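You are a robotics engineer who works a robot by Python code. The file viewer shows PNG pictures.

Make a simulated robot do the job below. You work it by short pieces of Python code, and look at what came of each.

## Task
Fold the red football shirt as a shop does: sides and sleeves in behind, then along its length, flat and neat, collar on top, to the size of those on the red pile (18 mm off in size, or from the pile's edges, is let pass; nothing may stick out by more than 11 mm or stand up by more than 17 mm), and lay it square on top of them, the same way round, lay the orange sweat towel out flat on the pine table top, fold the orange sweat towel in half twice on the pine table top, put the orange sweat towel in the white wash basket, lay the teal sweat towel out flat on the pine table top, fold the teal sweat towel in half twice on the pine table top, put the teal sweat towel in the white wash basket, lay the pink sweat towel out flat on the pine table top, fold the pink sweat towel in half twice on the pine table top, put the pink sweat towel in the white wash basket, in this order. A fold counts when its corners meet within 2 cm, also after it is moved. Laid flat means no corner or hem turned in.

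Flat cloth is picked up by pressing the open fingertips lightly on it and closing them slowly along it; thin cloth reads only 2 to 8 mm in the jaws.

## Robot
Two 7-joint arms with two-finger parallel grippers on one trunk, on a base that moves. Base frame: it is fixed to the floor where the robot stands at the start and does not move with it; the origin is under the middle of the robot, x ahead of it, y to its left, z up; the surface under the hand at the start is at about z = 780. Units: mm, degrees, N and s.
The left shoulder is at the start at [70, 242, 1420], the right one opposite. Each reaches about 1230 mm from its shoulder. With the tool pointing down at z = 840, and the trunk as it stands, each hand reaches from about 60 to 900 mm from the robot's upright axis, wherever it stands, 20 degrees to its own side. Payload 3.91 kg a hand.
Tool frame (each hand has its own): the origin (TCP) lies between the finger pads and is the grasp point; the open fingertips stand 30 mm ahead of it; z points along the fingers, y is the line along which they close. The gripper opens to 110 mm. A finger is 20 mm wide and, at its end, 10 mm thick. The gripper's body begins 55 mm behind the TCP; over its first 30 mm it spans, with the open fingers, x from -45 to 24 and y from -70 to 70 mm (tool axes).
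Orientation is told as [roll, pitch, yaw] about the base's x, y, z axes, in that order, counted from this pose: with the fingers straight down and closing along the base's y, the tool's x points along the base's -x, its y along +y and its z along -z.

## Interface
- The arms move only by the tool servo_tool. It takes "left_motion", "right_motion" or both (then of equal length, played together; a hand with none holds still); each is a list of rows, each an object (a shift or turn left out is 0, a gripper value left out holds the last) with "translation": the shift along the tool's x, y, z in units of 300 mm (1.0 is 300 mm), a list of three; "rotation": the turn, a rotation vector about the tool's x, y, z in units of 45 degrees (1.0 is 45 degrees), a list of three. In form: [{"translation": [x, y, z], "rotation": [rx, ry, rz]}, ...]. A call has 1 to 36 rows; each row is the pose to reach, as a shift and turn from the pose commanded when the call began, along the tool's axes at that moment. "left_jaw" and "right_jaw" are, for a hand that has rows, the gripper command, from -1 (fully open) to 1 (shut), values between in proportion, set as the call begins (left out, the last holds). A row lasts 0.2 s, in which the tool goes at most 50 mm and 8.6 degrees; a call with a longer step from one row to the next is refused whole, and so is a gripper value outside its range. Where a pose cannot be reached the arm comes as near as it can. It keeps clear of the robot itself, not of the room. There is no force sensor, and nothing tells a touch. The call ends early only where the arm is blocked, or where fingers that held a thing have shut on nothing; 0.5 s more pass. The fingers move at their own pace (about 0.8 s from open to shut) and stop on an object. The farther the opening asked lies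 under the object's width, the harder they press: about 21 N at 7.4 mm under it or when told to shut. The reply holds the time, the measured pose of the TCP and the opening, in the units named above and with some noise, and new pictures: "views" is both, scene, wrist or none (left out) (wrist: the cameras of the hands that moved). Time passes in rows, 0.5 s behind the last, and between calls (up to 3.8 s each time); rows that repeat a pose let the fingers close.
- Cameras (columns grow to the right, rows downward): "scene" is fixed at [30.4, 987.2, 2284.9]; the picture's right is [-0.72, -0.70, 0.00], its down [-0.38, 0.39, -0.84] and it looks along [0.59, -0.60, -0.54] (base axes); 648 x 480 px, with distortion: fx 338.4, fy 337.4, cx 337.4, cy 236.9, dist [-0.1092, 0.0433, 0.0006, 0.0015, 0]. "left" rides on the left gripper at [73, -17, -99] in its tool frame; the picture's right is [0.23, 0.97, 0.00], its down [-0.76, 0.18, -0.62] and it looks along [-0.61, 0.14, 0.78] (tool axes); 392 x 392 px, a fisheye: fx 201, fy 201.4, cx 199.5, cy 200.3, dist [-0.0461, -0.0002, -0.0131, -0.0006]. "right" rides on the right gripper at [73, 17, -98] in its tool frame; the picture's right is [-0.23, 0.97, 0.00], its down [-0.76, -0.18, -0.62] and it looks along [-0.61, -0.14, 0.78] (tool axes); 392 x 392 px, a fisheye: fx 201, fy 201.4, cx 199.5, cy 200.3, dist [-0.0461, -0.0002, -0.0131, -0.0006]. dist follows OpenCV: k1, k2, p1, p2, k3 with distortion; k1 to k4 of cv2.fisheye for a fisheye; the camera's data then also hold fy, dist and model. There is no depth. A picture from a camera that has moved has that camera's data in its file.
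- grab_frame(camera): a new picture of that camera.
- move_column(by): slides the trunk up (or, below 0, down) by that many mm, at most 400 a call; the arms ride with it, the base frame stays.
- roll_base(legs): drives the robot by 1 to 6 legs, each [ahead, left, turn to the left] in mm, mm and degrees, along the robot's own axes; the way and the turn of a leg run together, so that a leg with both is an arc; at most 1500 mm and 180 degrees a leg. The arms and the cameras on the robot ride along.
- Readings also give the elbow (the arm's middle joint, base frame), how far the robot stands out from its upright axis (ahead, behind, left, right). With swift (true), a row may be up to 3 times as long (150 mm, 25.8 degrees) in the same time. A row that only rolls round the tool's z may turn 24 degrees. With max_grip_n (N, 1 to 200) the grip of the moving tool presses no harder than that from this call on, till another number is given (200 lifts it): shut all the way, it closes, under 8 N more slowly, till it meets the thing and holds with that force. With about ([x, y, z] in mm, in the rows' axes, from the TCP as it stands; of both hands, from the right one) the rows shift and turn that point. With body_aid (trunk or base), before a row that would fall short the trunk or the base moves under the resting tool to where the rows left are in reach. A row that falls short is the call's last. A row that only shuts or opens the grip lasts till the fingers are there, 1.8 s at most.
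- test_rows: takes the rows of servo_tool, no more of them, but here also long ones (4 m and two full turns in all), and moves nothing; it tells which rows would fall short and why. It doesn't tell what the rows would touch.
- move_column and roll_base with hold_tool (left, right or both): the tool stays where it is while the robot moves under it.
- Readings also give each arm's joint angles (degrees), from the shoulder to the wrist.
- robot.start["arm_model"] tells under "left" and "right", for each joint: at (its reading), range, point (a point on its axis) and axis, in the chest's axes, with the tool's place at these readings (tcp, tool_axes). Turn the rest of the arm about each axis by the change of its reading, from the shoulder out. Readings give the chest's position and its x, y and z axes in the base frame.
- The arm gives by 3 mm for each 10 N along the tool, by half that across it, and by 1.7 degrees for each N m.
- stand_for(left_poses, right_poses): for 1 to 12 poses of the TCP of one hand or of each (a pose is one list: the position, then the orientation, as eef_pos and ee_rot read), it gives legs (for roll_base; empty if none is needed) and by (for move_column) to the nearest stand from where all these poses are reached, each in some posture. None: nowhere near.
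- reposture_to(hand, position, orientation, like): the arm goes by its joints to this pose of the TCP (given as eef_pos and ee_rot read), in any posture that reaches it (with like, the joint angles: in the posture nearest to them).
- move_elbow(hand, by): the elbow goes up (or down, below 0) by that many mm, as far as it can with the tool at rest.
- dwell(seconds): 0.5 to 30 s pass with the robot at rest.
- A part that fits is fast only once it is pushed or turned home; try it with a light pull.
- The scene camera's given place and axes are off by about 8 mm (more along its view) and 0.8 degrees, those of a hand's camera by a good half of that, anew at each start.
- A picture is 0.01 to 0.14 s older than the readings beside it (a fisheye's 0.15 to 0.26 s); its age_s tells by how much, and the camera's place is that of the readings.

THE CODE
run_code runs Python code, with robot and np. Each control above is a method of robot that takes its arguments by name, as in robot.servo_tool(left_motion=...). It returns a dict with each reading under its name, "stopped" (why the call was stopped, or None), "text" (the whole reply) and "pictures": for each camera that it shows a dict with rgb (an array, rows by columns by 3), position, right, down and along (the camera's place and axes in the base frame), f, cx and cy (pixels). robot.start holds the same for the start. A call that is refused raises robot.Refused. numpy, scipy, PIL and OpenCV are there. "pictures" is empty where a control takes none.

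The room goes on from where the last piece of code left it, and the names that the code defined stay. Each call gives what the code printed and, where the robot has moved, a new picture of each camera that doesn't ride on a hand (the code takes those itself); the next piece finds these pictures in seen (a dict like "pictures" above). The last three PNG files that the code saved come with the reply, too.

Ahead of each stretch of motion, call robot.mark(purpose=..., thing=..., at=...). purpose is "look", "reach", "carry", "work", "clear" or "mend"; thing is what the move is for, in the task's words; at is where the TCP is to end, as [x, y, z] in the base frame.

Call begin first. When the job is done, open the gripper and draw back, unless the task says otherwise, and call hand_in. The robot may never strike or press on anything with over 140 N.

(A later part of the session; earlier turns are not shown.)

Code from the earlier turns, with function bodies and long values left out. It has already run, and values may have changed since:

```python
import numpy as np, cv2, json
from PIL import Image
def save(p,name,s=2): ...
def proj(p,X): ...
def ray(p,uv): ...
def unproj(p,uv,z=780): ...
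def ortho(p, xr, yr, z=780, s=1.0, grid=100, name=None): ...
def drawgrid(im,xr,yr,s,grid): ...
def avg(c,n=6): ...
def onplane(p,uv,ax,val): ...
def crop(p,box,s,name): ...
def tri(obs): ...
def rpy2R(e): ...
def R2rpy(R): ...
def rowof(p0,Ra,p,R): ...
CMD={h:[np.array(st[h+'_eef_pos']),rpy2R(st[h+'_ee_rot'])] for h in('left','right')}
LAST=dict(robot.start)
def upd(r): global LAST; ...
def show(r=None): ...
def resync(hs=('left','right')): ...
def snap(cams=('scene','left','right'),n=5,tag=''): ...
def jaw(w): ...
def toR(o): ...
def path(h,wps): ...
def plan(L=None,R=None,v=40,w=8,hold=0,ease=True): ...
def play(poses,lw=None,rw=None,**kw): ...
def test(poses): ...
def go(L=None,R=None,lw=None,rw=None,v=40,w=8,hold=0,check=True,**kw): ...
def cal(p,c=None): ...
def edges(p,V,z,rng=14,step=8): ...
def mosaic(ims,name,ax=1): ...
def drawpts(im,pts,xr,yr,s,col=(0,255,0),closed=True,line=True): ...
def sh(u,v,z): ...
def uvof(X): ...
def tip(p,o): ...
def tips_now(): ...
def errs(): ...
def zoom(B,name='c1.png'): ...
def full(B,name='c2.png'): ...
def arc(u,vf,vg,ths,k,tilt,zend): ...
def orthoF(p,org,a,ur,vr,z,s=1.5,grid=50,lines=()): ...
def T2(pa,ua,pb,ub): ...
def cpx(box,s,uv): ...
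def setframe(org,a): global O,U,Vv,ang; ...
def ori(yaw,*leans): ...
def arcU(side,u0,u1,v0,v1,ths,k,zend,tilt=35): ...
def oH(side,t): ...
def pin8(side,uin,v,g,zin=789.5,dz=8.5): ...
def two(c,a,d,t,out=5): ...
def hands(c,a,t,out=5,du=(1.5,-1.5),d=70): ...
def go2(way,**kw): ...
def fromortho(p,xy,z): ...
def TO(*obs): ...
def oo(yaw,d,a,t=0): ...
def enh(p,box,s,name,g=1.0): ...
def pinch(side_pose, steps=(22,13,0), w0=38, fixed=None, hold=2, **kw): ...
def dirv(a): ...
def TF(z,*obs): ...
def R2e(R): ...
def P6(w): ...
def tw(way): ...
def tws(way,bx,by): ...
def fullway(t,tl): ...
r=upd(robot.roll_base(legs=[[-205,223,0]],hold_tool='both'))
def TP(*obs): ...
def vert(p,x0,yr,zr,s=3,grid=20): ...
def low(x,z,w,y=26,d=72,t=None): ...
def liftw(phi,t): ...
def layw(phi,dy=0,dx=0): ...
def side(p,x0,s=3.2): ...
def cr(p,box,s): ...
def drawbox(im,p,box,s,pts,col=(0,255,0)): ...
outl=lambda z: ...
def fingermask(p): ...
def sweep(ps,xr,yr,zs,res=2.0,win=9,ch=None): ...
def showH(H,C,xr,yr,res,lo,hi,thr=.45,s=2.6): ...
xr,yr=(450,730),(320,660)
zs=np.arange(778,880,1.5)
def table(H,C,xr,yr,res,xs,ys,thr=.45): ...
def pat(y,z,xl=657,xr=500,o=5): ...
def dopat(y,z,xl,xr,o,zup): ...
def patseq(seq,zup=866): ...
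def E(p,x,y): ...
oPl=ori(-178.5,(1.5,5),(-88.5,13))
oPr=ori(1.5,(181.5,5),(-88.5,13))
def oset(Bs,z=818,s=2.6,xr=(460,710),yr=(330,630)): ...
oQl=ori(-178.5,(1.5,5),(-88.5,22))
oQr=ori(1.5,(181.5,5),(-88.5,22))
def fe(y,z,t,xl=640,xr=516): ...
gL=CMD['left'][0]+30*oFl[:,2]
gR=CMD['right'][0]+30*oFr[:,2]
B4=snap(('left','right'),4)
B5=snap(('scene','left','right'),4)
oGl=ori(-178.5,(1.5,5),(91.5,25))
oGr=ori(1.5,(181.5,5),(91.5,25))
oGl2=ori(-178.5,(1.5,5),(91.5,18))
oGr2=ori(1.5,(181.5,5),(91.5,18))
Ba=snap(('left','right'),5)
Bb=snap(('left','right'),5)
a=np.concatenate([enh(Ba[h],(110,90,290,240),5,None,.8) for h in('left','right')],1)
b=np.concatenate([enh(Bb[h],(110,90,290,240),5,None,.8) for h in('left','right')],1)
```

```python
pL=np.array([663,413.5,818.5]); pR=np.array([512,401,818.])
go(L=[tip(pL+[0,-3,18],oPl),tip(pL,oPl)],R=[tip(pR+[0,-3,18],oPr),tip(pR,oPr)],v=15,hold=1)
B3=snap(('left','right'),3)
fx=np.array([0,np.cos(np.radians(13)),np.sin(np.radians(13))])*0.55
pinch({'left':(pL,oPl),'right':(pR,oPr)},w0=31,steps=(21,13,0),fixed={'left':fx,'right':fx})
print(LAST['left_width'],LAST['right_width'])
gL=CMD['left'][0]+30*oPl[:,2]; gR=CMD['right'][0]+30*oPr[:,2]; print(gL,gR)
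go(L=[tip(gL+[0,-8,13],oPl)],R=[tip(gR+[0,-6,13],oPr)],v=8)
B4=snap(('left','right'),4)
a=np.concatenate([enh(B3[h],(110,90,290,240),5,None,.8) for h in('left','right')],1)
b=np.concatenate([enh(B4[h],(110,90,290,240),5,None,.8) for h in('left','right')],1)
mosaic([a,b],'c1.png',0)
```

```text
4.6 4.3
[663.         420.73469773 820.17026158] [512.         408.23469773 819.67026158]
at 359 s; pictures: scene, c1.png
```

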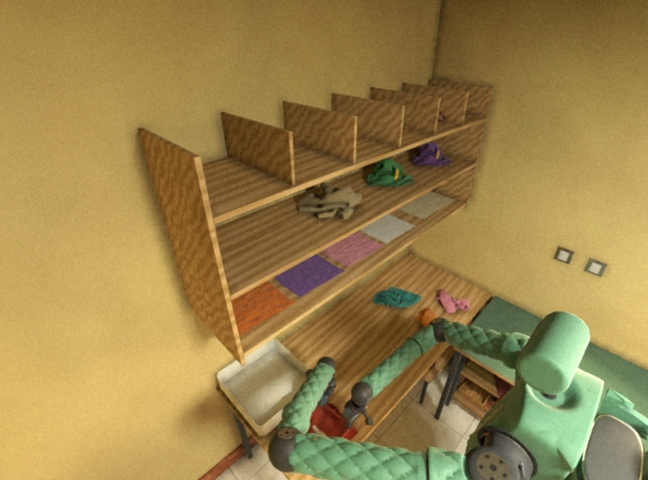

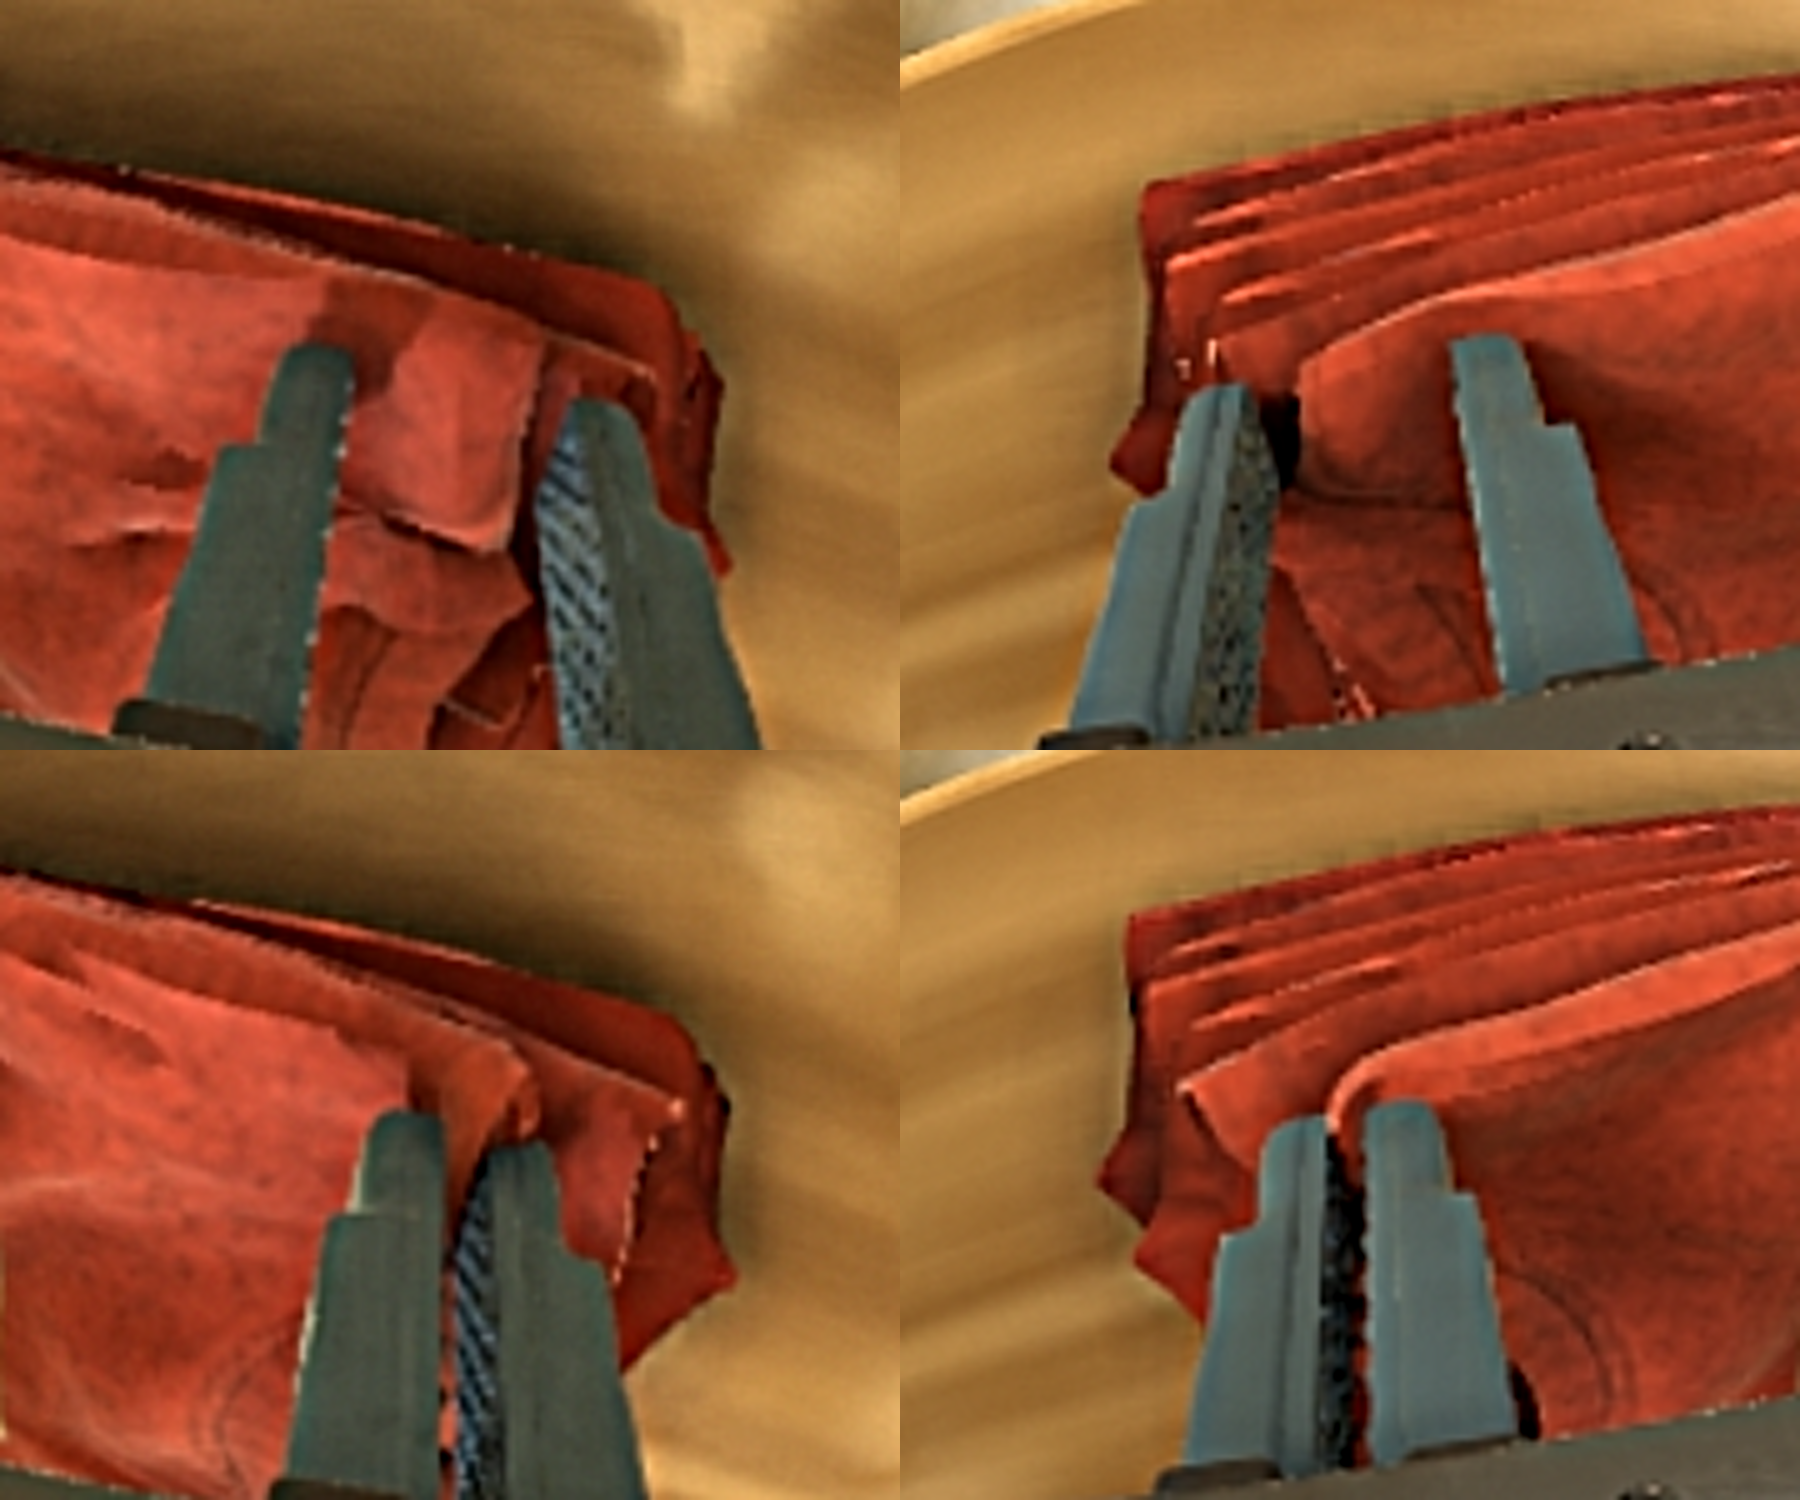

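```python
go(R=[tip(gR+[0,-7,10],oPr)],rw=17,hold=2,check=False)
B4a=snap(('right',),3)
go(R=[tip(gR+[0,-2,6],oPr)],rw=0,hold=3,check=False)
print(LAST['right_width'])
go(R=[tip(gR+[0,-9,13],oPr)],v=8,check=False)
B4b=snap(('right',),3); print(LAST['right_width'])
mosaic([enh(b['right'],(130,110,270,220),6,None,.8) for b in (B4a,B4b)],'c1.png')
```

```text
4.3
4.3
at 361 s; pictures: scene, c1.png
```

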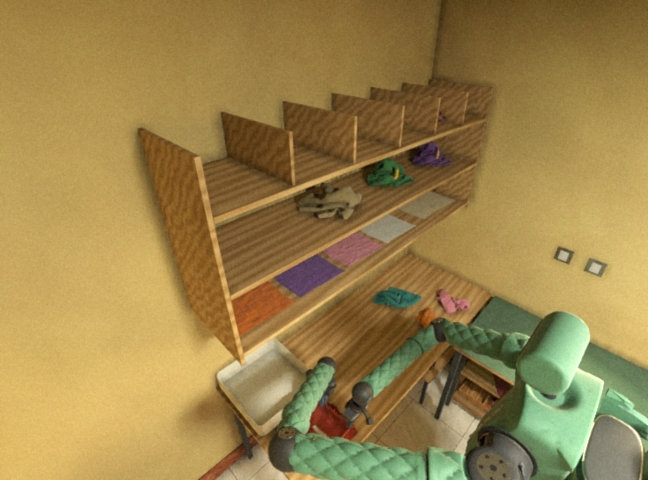

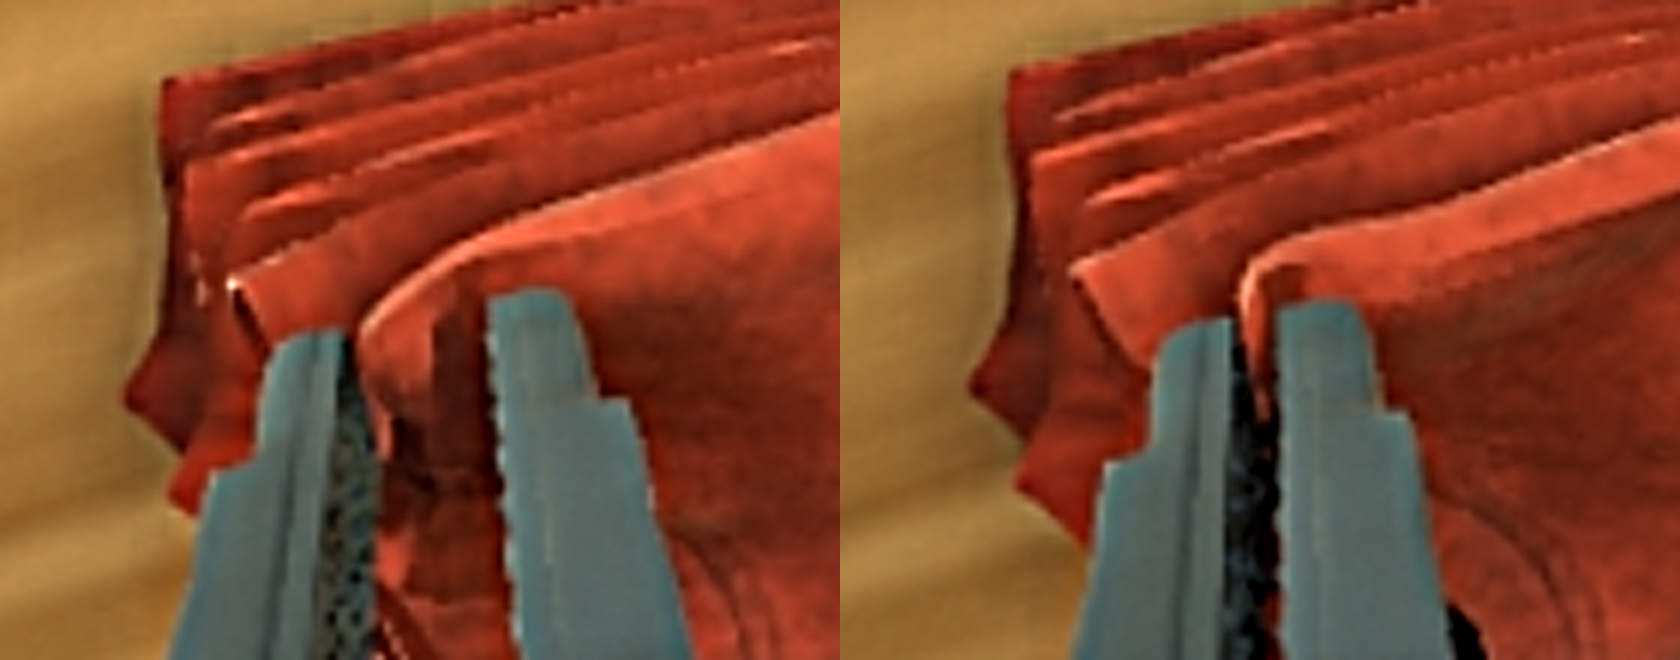

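```python
go(L=[tip(gL+[0.5,-31,11],oPl)],R=[tip(gR+[0,-21,11],oPr)],v=7)
go(L=[tip(gL+[1,-37,9],oQl),tip(gL+[1,-47,9],oQl),tip(gL+[1,-55,22],oQl),tip([660,410,885],oPl)],
   R=[tip(gR+[0,-27,9],oQr),tip(gR+[0,-38,9],oQr),tip(gR+[0,-46,22],oQr),tip([512,400,885],oPr)],lw=26,rw=26,v=10)
B6=snap(('left','right'),4)
Image.fromarray(oset([B6],z=824,s=3,yr=(330,640))).save('c1.png')
mosaic([enh(B6[h],(60,70,340,260),3,None,.8) for h in('left','right')],'c2.png')
```

```text
at 365 s; pictures: scene, c1.png, c2.png
```

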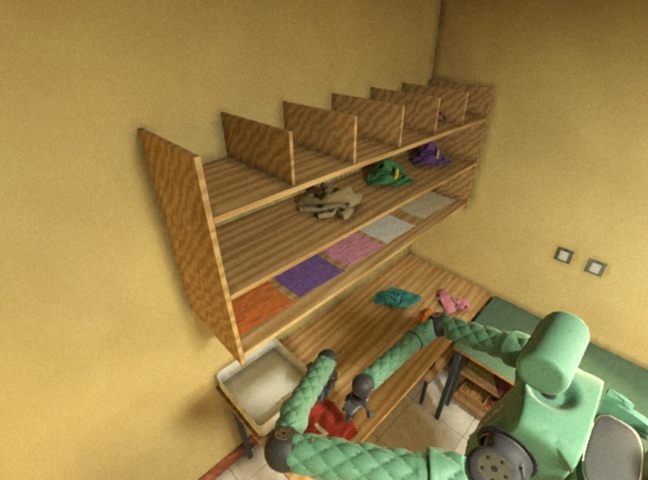

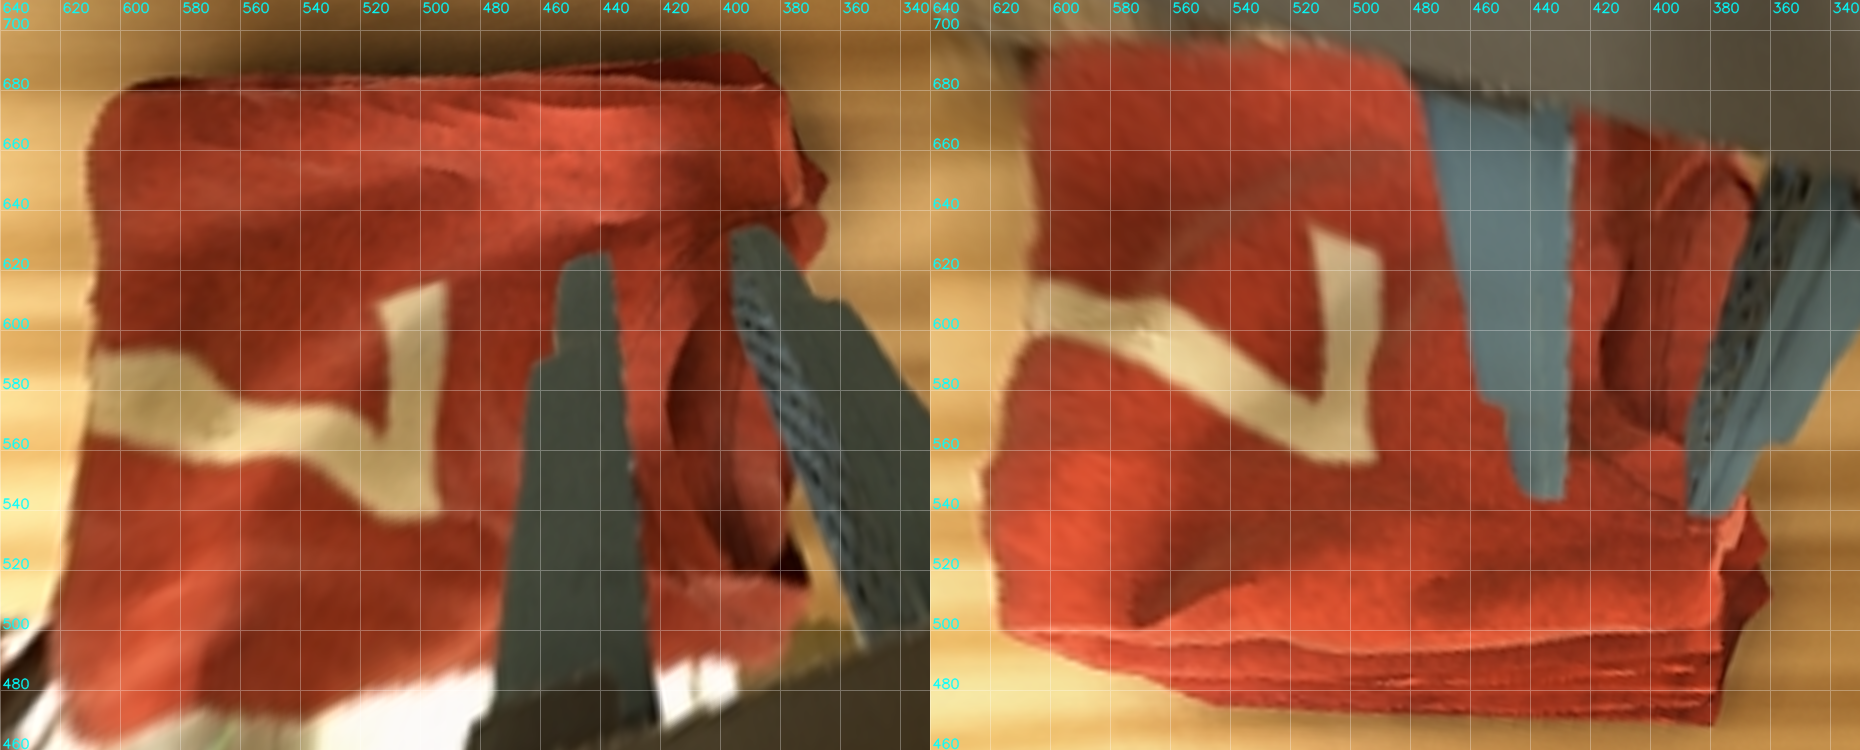

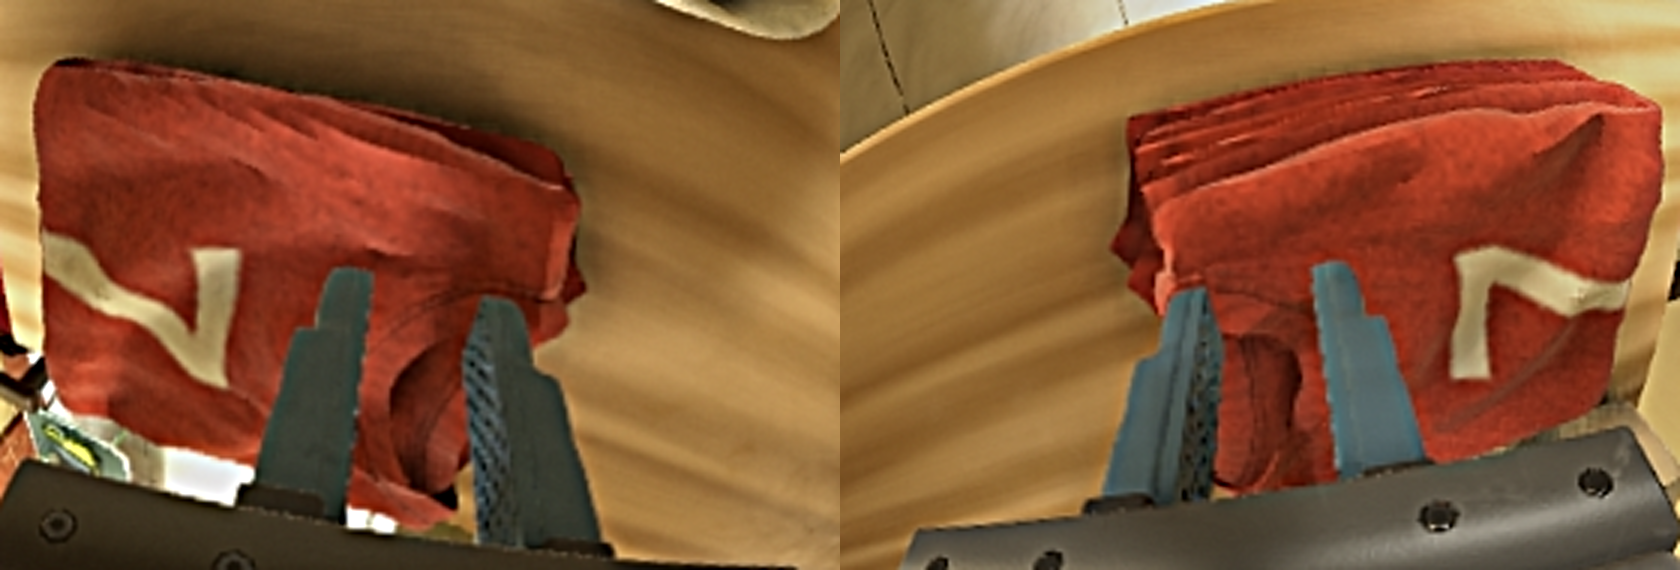

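```python
robot.mark(purpose='work',thing='red football shirt, pat flat',at=[580,570,840])
def patseq(seq,zup=866,lw=None):
    pre=[]
    for (y,z,xl,xr,o) in seq:
        go2(pre+[pat(y,zup,xl,xr,o),pat(y,zup-20,xl,xr,o),pat(y,z,xl,xr,o)],v=24,hold=1,lw=lw,rw=lw); lw=None
        print(y,z,[float(round(LAST[h+'_eef_pos'][2]-CMD[h][0][2],1)) for h in('left','right')])
        pre=[pat(y,zup-20,xl,xr,o),pat(y,zup,xl,xr,o)]
    return pre
pre=patseq([(405,806,659,516,5),(480,810,663,579,9),(484,809,618,503,7),(569,805,586,500,9),(571,805,652,541,7)],lw=32)
go2(pre+[two([580,500,985],-88.8,84,0)],v=35,lw=70,rw=70)
B=snap(('scene','left','right'),5); full(B)
mosaic([orthoF(B[c],[0,0],0,(450,730),(320,660),z,s=2.6,grid=20,lines=([p[:2] for p in outl(0)],)) for c,z in (('left',828),('right',828))],'c1.png')
H,C,_=sweep([B['left'],B['right']],xr,yr,zs,win=14)
table(H,C,xr,yr,2,range(670,480,-15),range(595,355,-15))
```

```text
405 806 [2.6, 3.2]
480 810 [2.4, 2.8]
484 809 [3.4, 2.3]
569 805 [2.1, 1.6]
571 805 [3.1, 3.0]
   y   595  580  565  550  535  520  505  490  475  460  445  430  415  400  385  370
670      .    .    .    .    .    .    .    .    .    .    .    .    .    .    .    .
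655      .    .    .    .    .    .    .    .    .    .    .    .    .    .    .    .
640      .    .    .    .    .    .  833  835  835    .    .    .    .    .    .    .
625      .    .    .    .    .  833  833  833  833  833    .    .    .    .    .    .
610    830    .    .  829  829  829  833  833  833  833    .    .    .    .    .    .
595    830    .  829  829  829  829  829  826  832  833    .    .  823    .    .    .
580    833  833    .  830  830  832  832  835  835  836  836    .    .    .    .    .
565      .  778  833  833  833  833  835  835  835  835  835    .    .    .    .    .
550      .    .  833  833  835  835  835  835  835  835  835  835    .    .    .    .
535    811    .    .  833  835  835  835  835  835  833  835  836    .    .    .    .
520    811    .    .  833  833  835  835  835  833  833  832    .    .    .    .    .
505      .    .    .  832  833    .  834  833  833  832  832  827  829  829  827    .
490      .    .    .  812    .    .    .    .    .    .  827  827  827  827    .    .
at 379 s; pictures: scene, c2.png, c1.png
```

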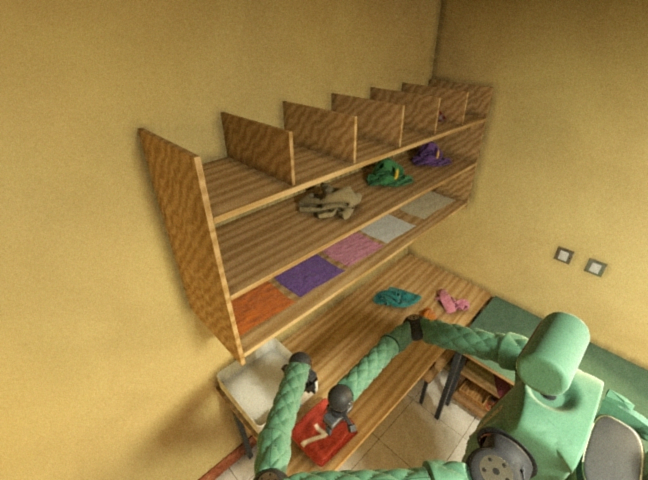

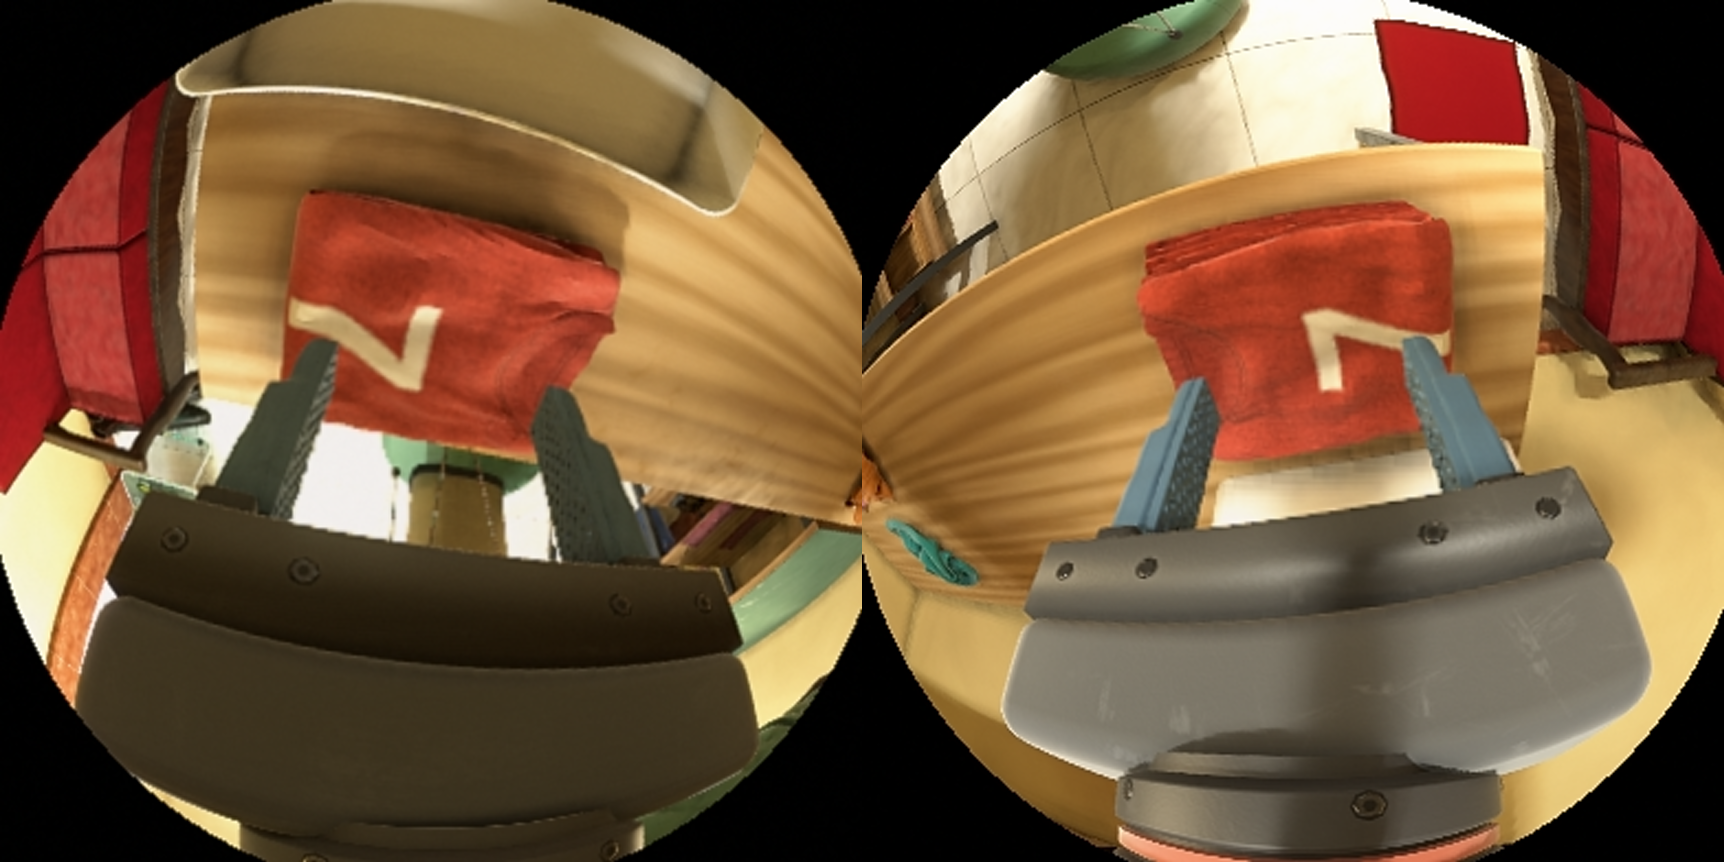

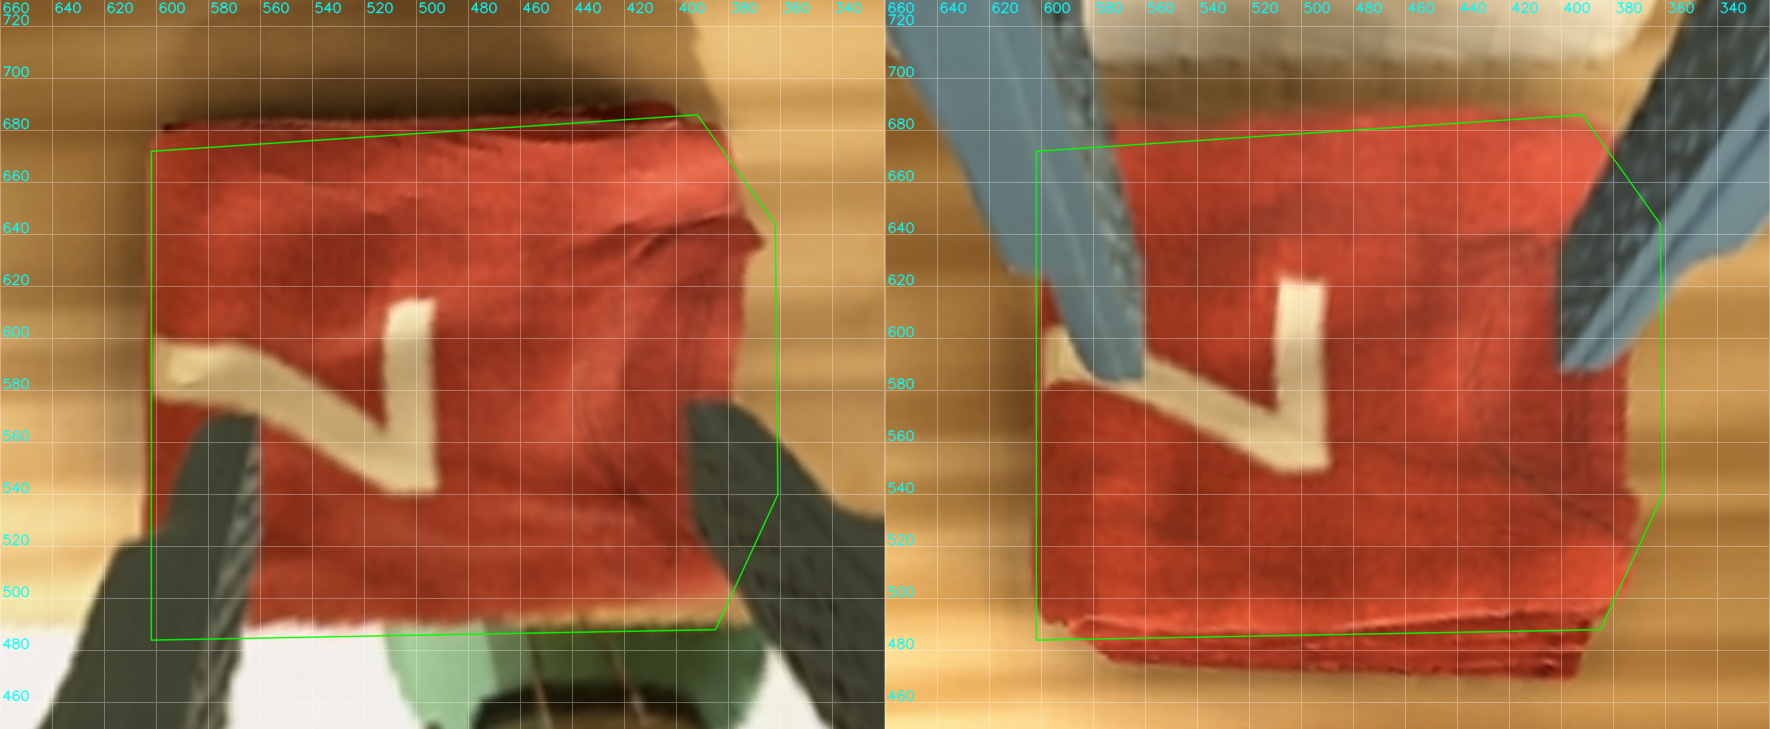

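```python
SHIRT_OK=B
robot.mark(purpose='reach',thing='orange sweat towel',at=[590,-410,990])
go(L=[tip([600,470,1000],ori(-120)),tip([500,400,980],ori(-60)),tip([440,330,960],ori(0))],R=[tip([470,300,990],ori(0)),tip([440,60,975],ori(0)),tip([420,-170,960],ori(0))],v=48,w=20,lw=40,rw=70)
show()
r=upd(robot.roll_base(legs=[[164,-238,0]])); print(r['stopped']); resync(); show()
B=snap(('scene','left','right'),5); full(B)
mosaic([orthoF(B['right'],[0,0],0,(440,800),(-760,-260),790,s=2.6,grid=50)],'c1.png')
```

```text
Traceback (most recent call last):
  File "code129", line 4, in <module>
    go(L=[tip([600,470,1000],ori(-120)),tip([500,400,980],ori(-60)),tip([440,330,960],ori(0))],R=[tip([470,300,990],ori(0)),tip([440,60,975],ori(0)),tip([420,-170,960],ori(0))],v=48,w=20,lw=40,rw=70)
    ~~^^^^^^^^^^^^^^^^^^^^^^^^^^^^^^^^^^^^^^^^^^^^^^^^^^^^^^^^^^^^^^^^^^^^^^^^^^^^^^^^^^^^^^^^^^^^^^^^^^^^^^^^^^^^^^^^^^^^^^^^^^^^^^^^^^^^^^^^^^^^^^^^^^^^^^^^^^^^^^^^^^^^^^^^^^^^^^^^^^^^^^^^^^^^^^^^^
  File "code6", line 46, in go
    return play(ps,lw,rw,**kw)
  File "code6", line 33, in play
    r=upd(robot.servo_tool(**a))
          ~~~~~~~~~~~~~~~~^^^^^
Refused: row 2 steps farther than a row can; nothing moved
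at 379 s; pictures: scene
```

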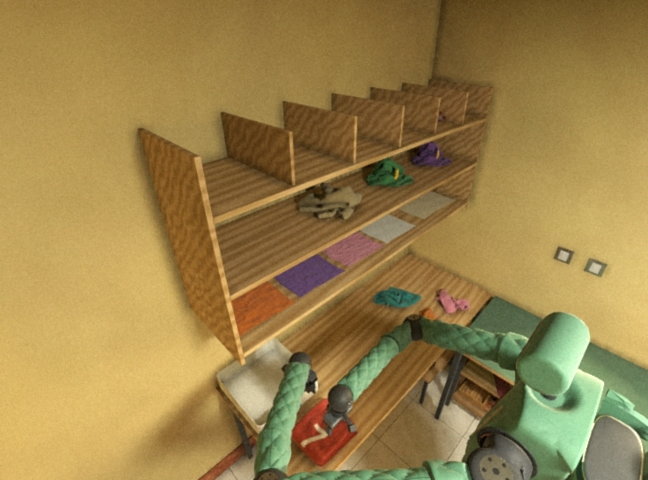

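```python
go(L=[tip([600,470,1000],ori(-130)),tip([510,400,980],ori(-85)),tip([450,330,960],ori(-40))],R=[tip([470,300,990],ori(0)),tip([440,60,975],ori(0)),tip([420,-170,960],ori(0))],v=48,w=8.4,lw=40,rw=70)
show()
r=upd(robot.roll_base(legs=[[164,-238,0]])); print(r['stopped']); resync(); show()
B=snap(('scene','left','right'),5); full(B)
mosaic([orthoF(B['right'],[0,0],0,(440,800),(-760,-260),790,s=2.6,grid=50)],'c1.png')
```

```text
left [448.8, 331.3, 990.9] [0.2, -0.2, -40.2] w 40.2 cmd [450. 330. 990.] [  0.   0. -40.] elb [377.0, 823.0, 1270.0] q [79.8, 44.1, -100.2, 129.3, 72.5, -81.3, 46.8]
right [419.1, -168.1, 991.0] [-0.2, 0.0, -0.1] w 70.2 cmd [ 420. -170.  990.] [0. 0. 0.] elb [94.0, -540.0, 1289.0] q [59.7, 79.8, -79.5, 132.4, 72.4, -79.3, 54.1]
t 383.9 stopped None base [-93.9, 228.3, 0.1] chest [-86.6, 225.4, 1348.9]
None
left [613.6, 91.8, 990.7] [0.2, -0.1, -39.6] w 40.2 cmd [613.6  91.8 990.7] [  0.2  -0.1 -39.6] elb [535.0, 583.0, 1270.0] q [79.8, 44.0, -100.2, 129.2, 72.6, -81.4, 46.8]
right [588.2, -408.5, 990.4] [-0.1, 0.1, 0.5] w 70.2 cmd [ 588.2 -408.5  990.4] [-0.1  0.1  0.5] elb [266.0, -782.0, 1290.0] q [59.7, 79.9, -79.5, 132.3, 72.5, -79.3, 53.9]
t 386.5 stopped None base [67.4, -14.6, 0.9] chest [78.6, -19.5, 1348.9]
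at 386 s; pictures: scene, c2.png, c1.png
```

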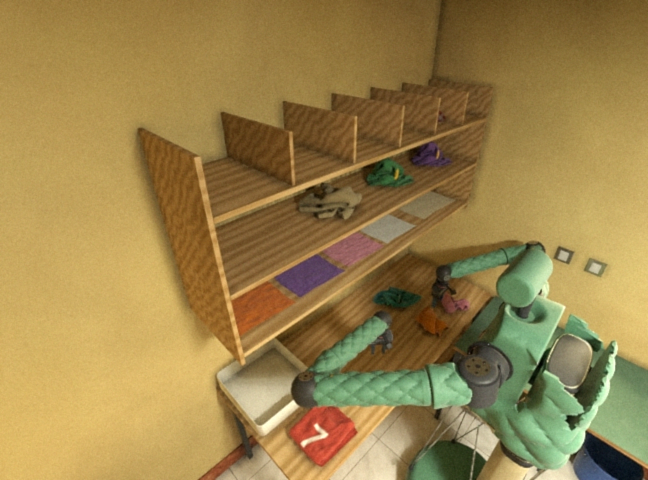

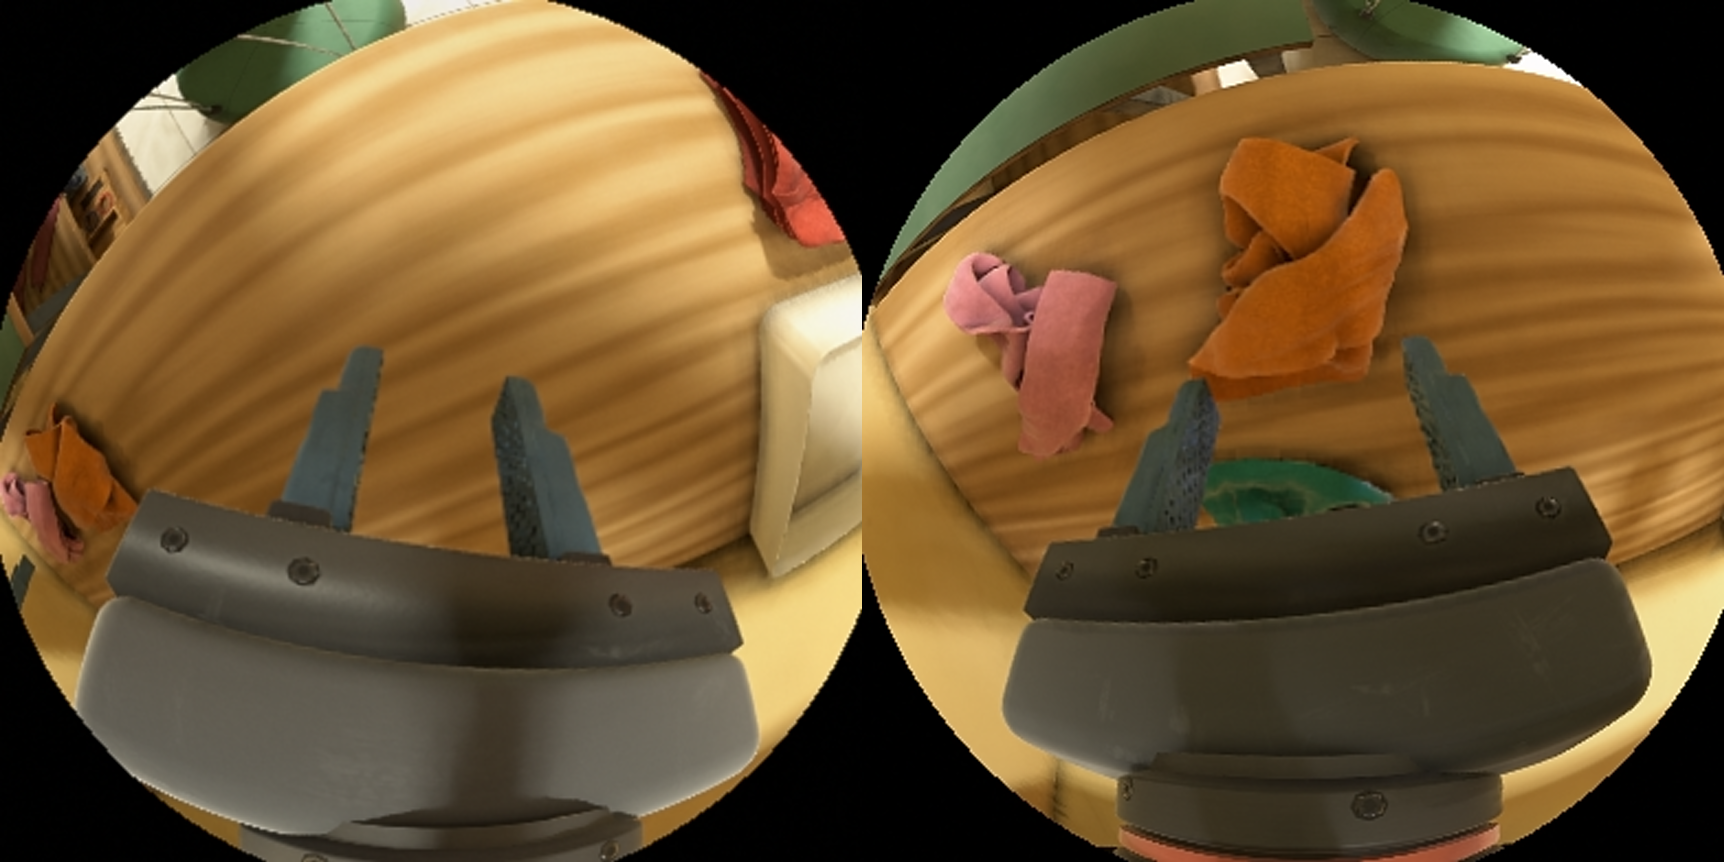

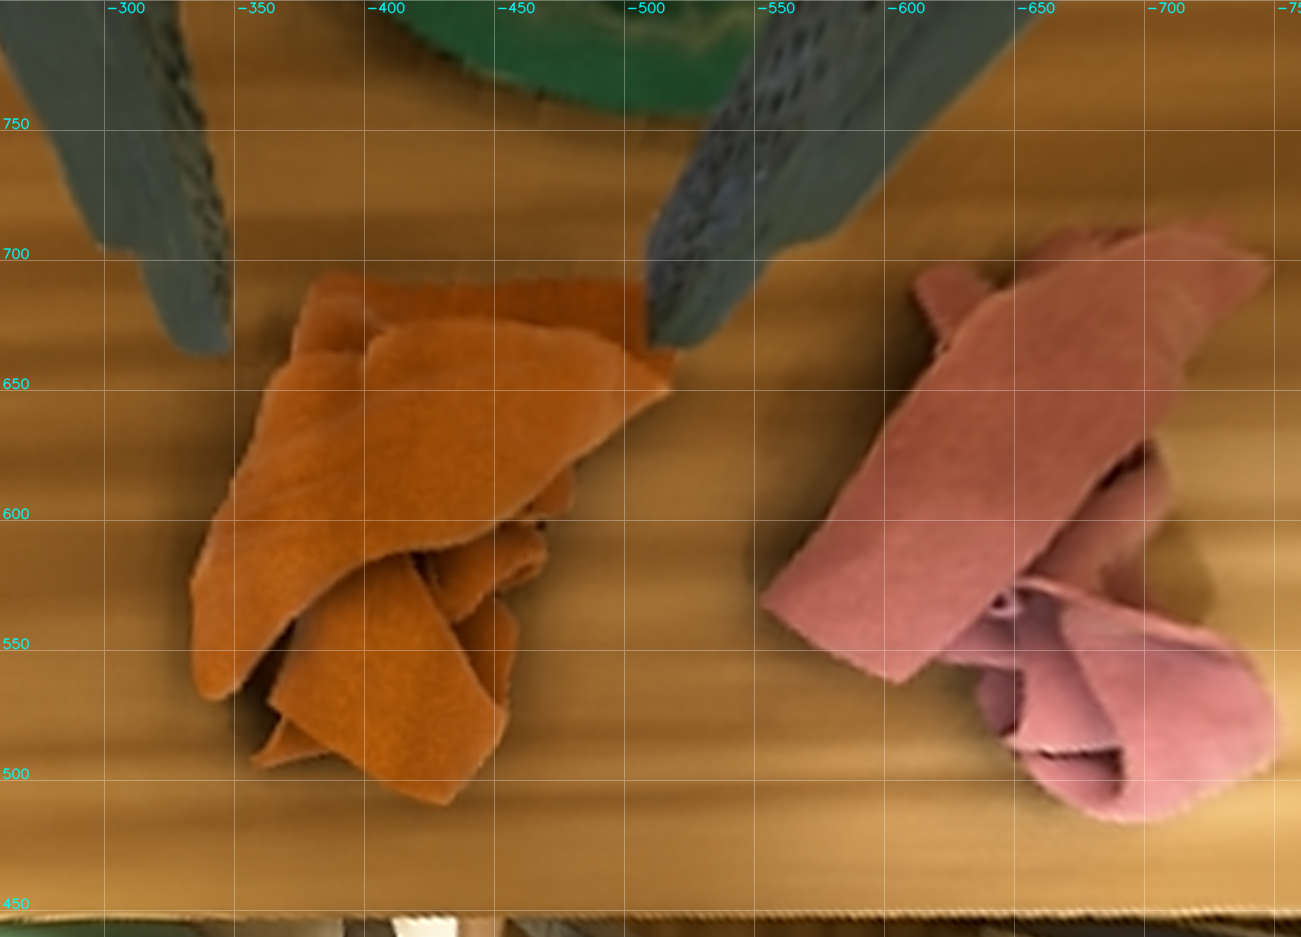

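```python
Bo=B
enh(B['right'],(135,50,265,195),9,'c1.png',1.0)
mosaic([enh(B['left'],(0,170,80,260),9,None,.6),cr(B['scene'],(400,270,490,360),9)],'c2.png')
```

```text
at 386 s; pictures: c1.png, c2.png
```

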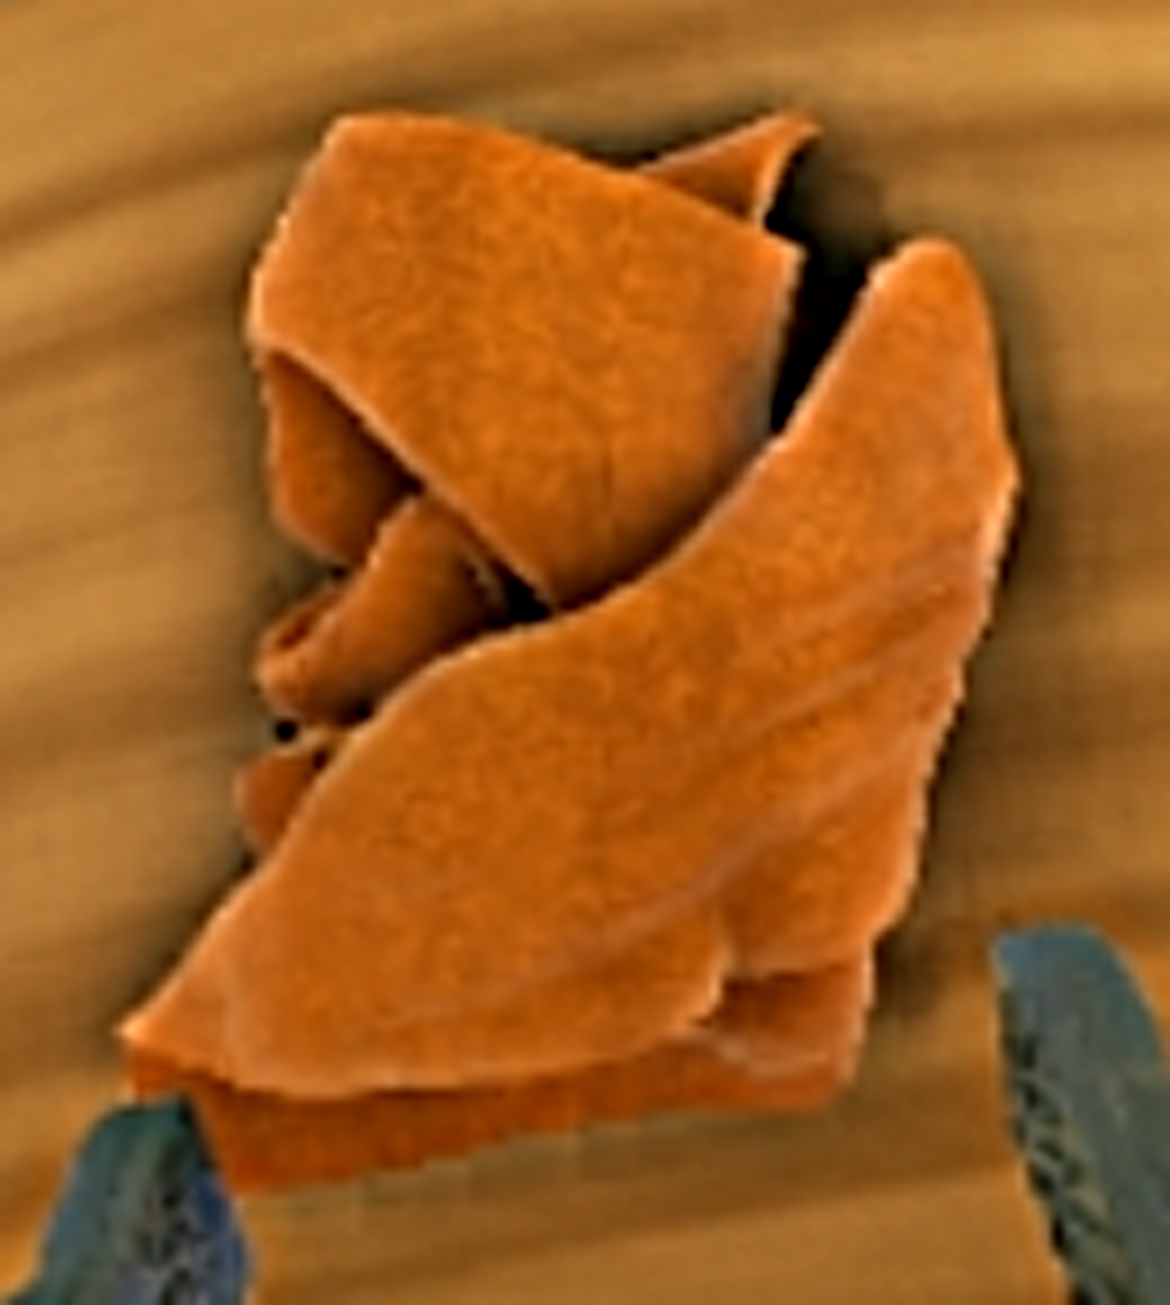

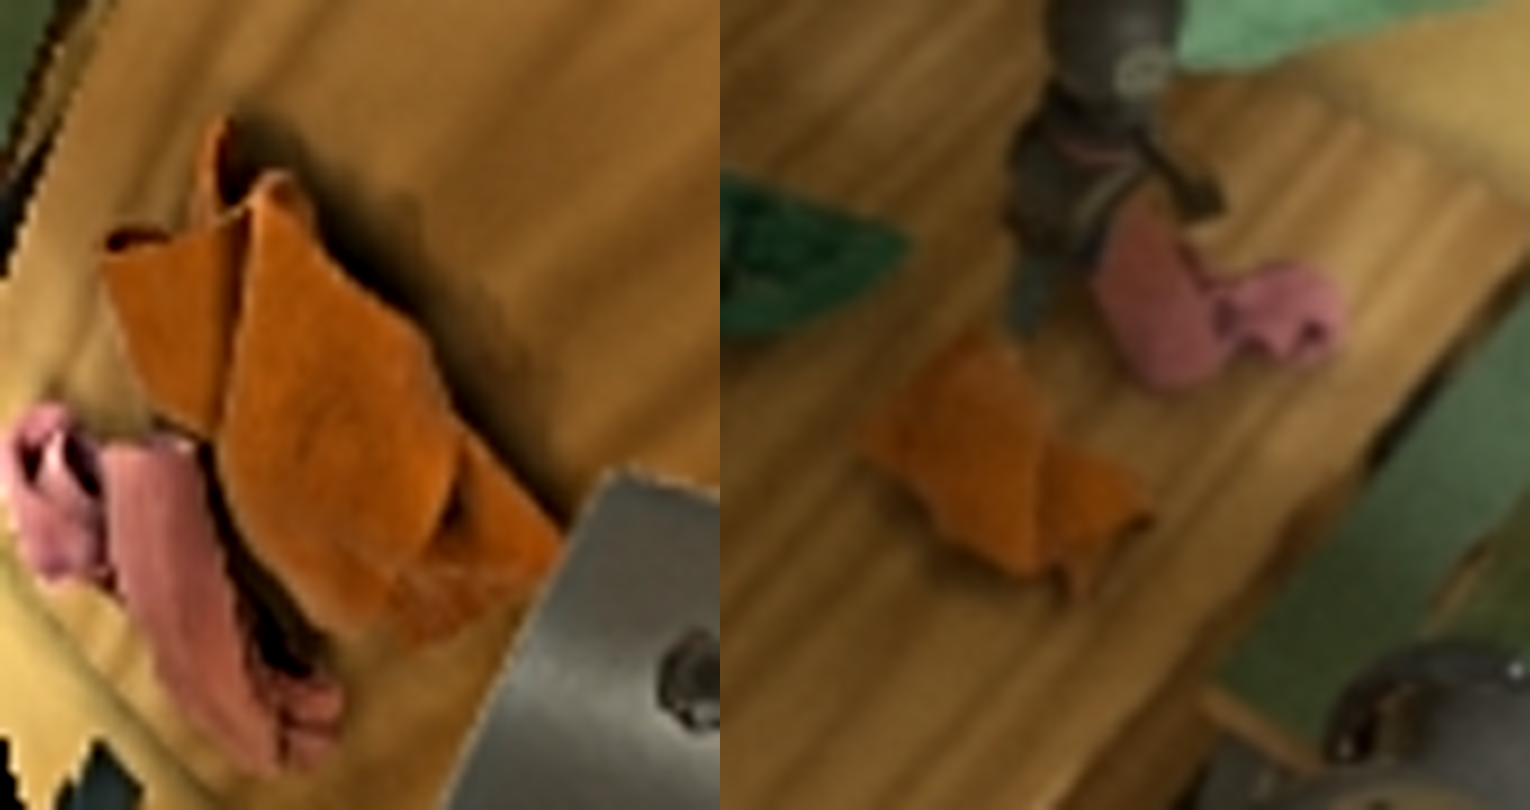

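```python
robot.mark(purpose='reach',thing='orange sweat towel, corner',at=[680,-507,812])
go(R=[tip([640,-470,915],ori(22)),tip([682,-510,855],ori(40))],rw=44,v=36,w=8.3)
show()
B=snap(('right',),5); enh(B['right'],(60,20,392,260),4,'c2.png',.8)
mosaic([orthoF(p,[0,0],0,(480,760),(-580,-310),783,s=3,grid=20) for p in (Bo['right'],B['right'])],'c1.png')
```

```text
left [612.7, 93.4, 991.1] [0.2, -0.2, -39.5] w 40.2 cmd [613.6  91.8 990.7] [  0.2  -0.1 -39.6] elb [534.0, 585.0, 1270.0] q [79.8, 44.2, -100.2, 129.4, 72.5, -81.3, 46.8]
right [681.9, -508.6, 885.8] [0.0, -0.2, 39.8] w 44.0 cmd [ 682. -510.  885.] [ 0.  0. 40.] elb [288.0, -772.0, 1262.0] q [55.8, 76.3, -81.5, 111.9, 72.3, -69.7, -0.8]
t 388.1 stopped None base [67.3, -14.4, 0.9] chest [78.6, -18.8, 1348.9]
at 388 s; pictures: scene, c2.png, c1.png
```

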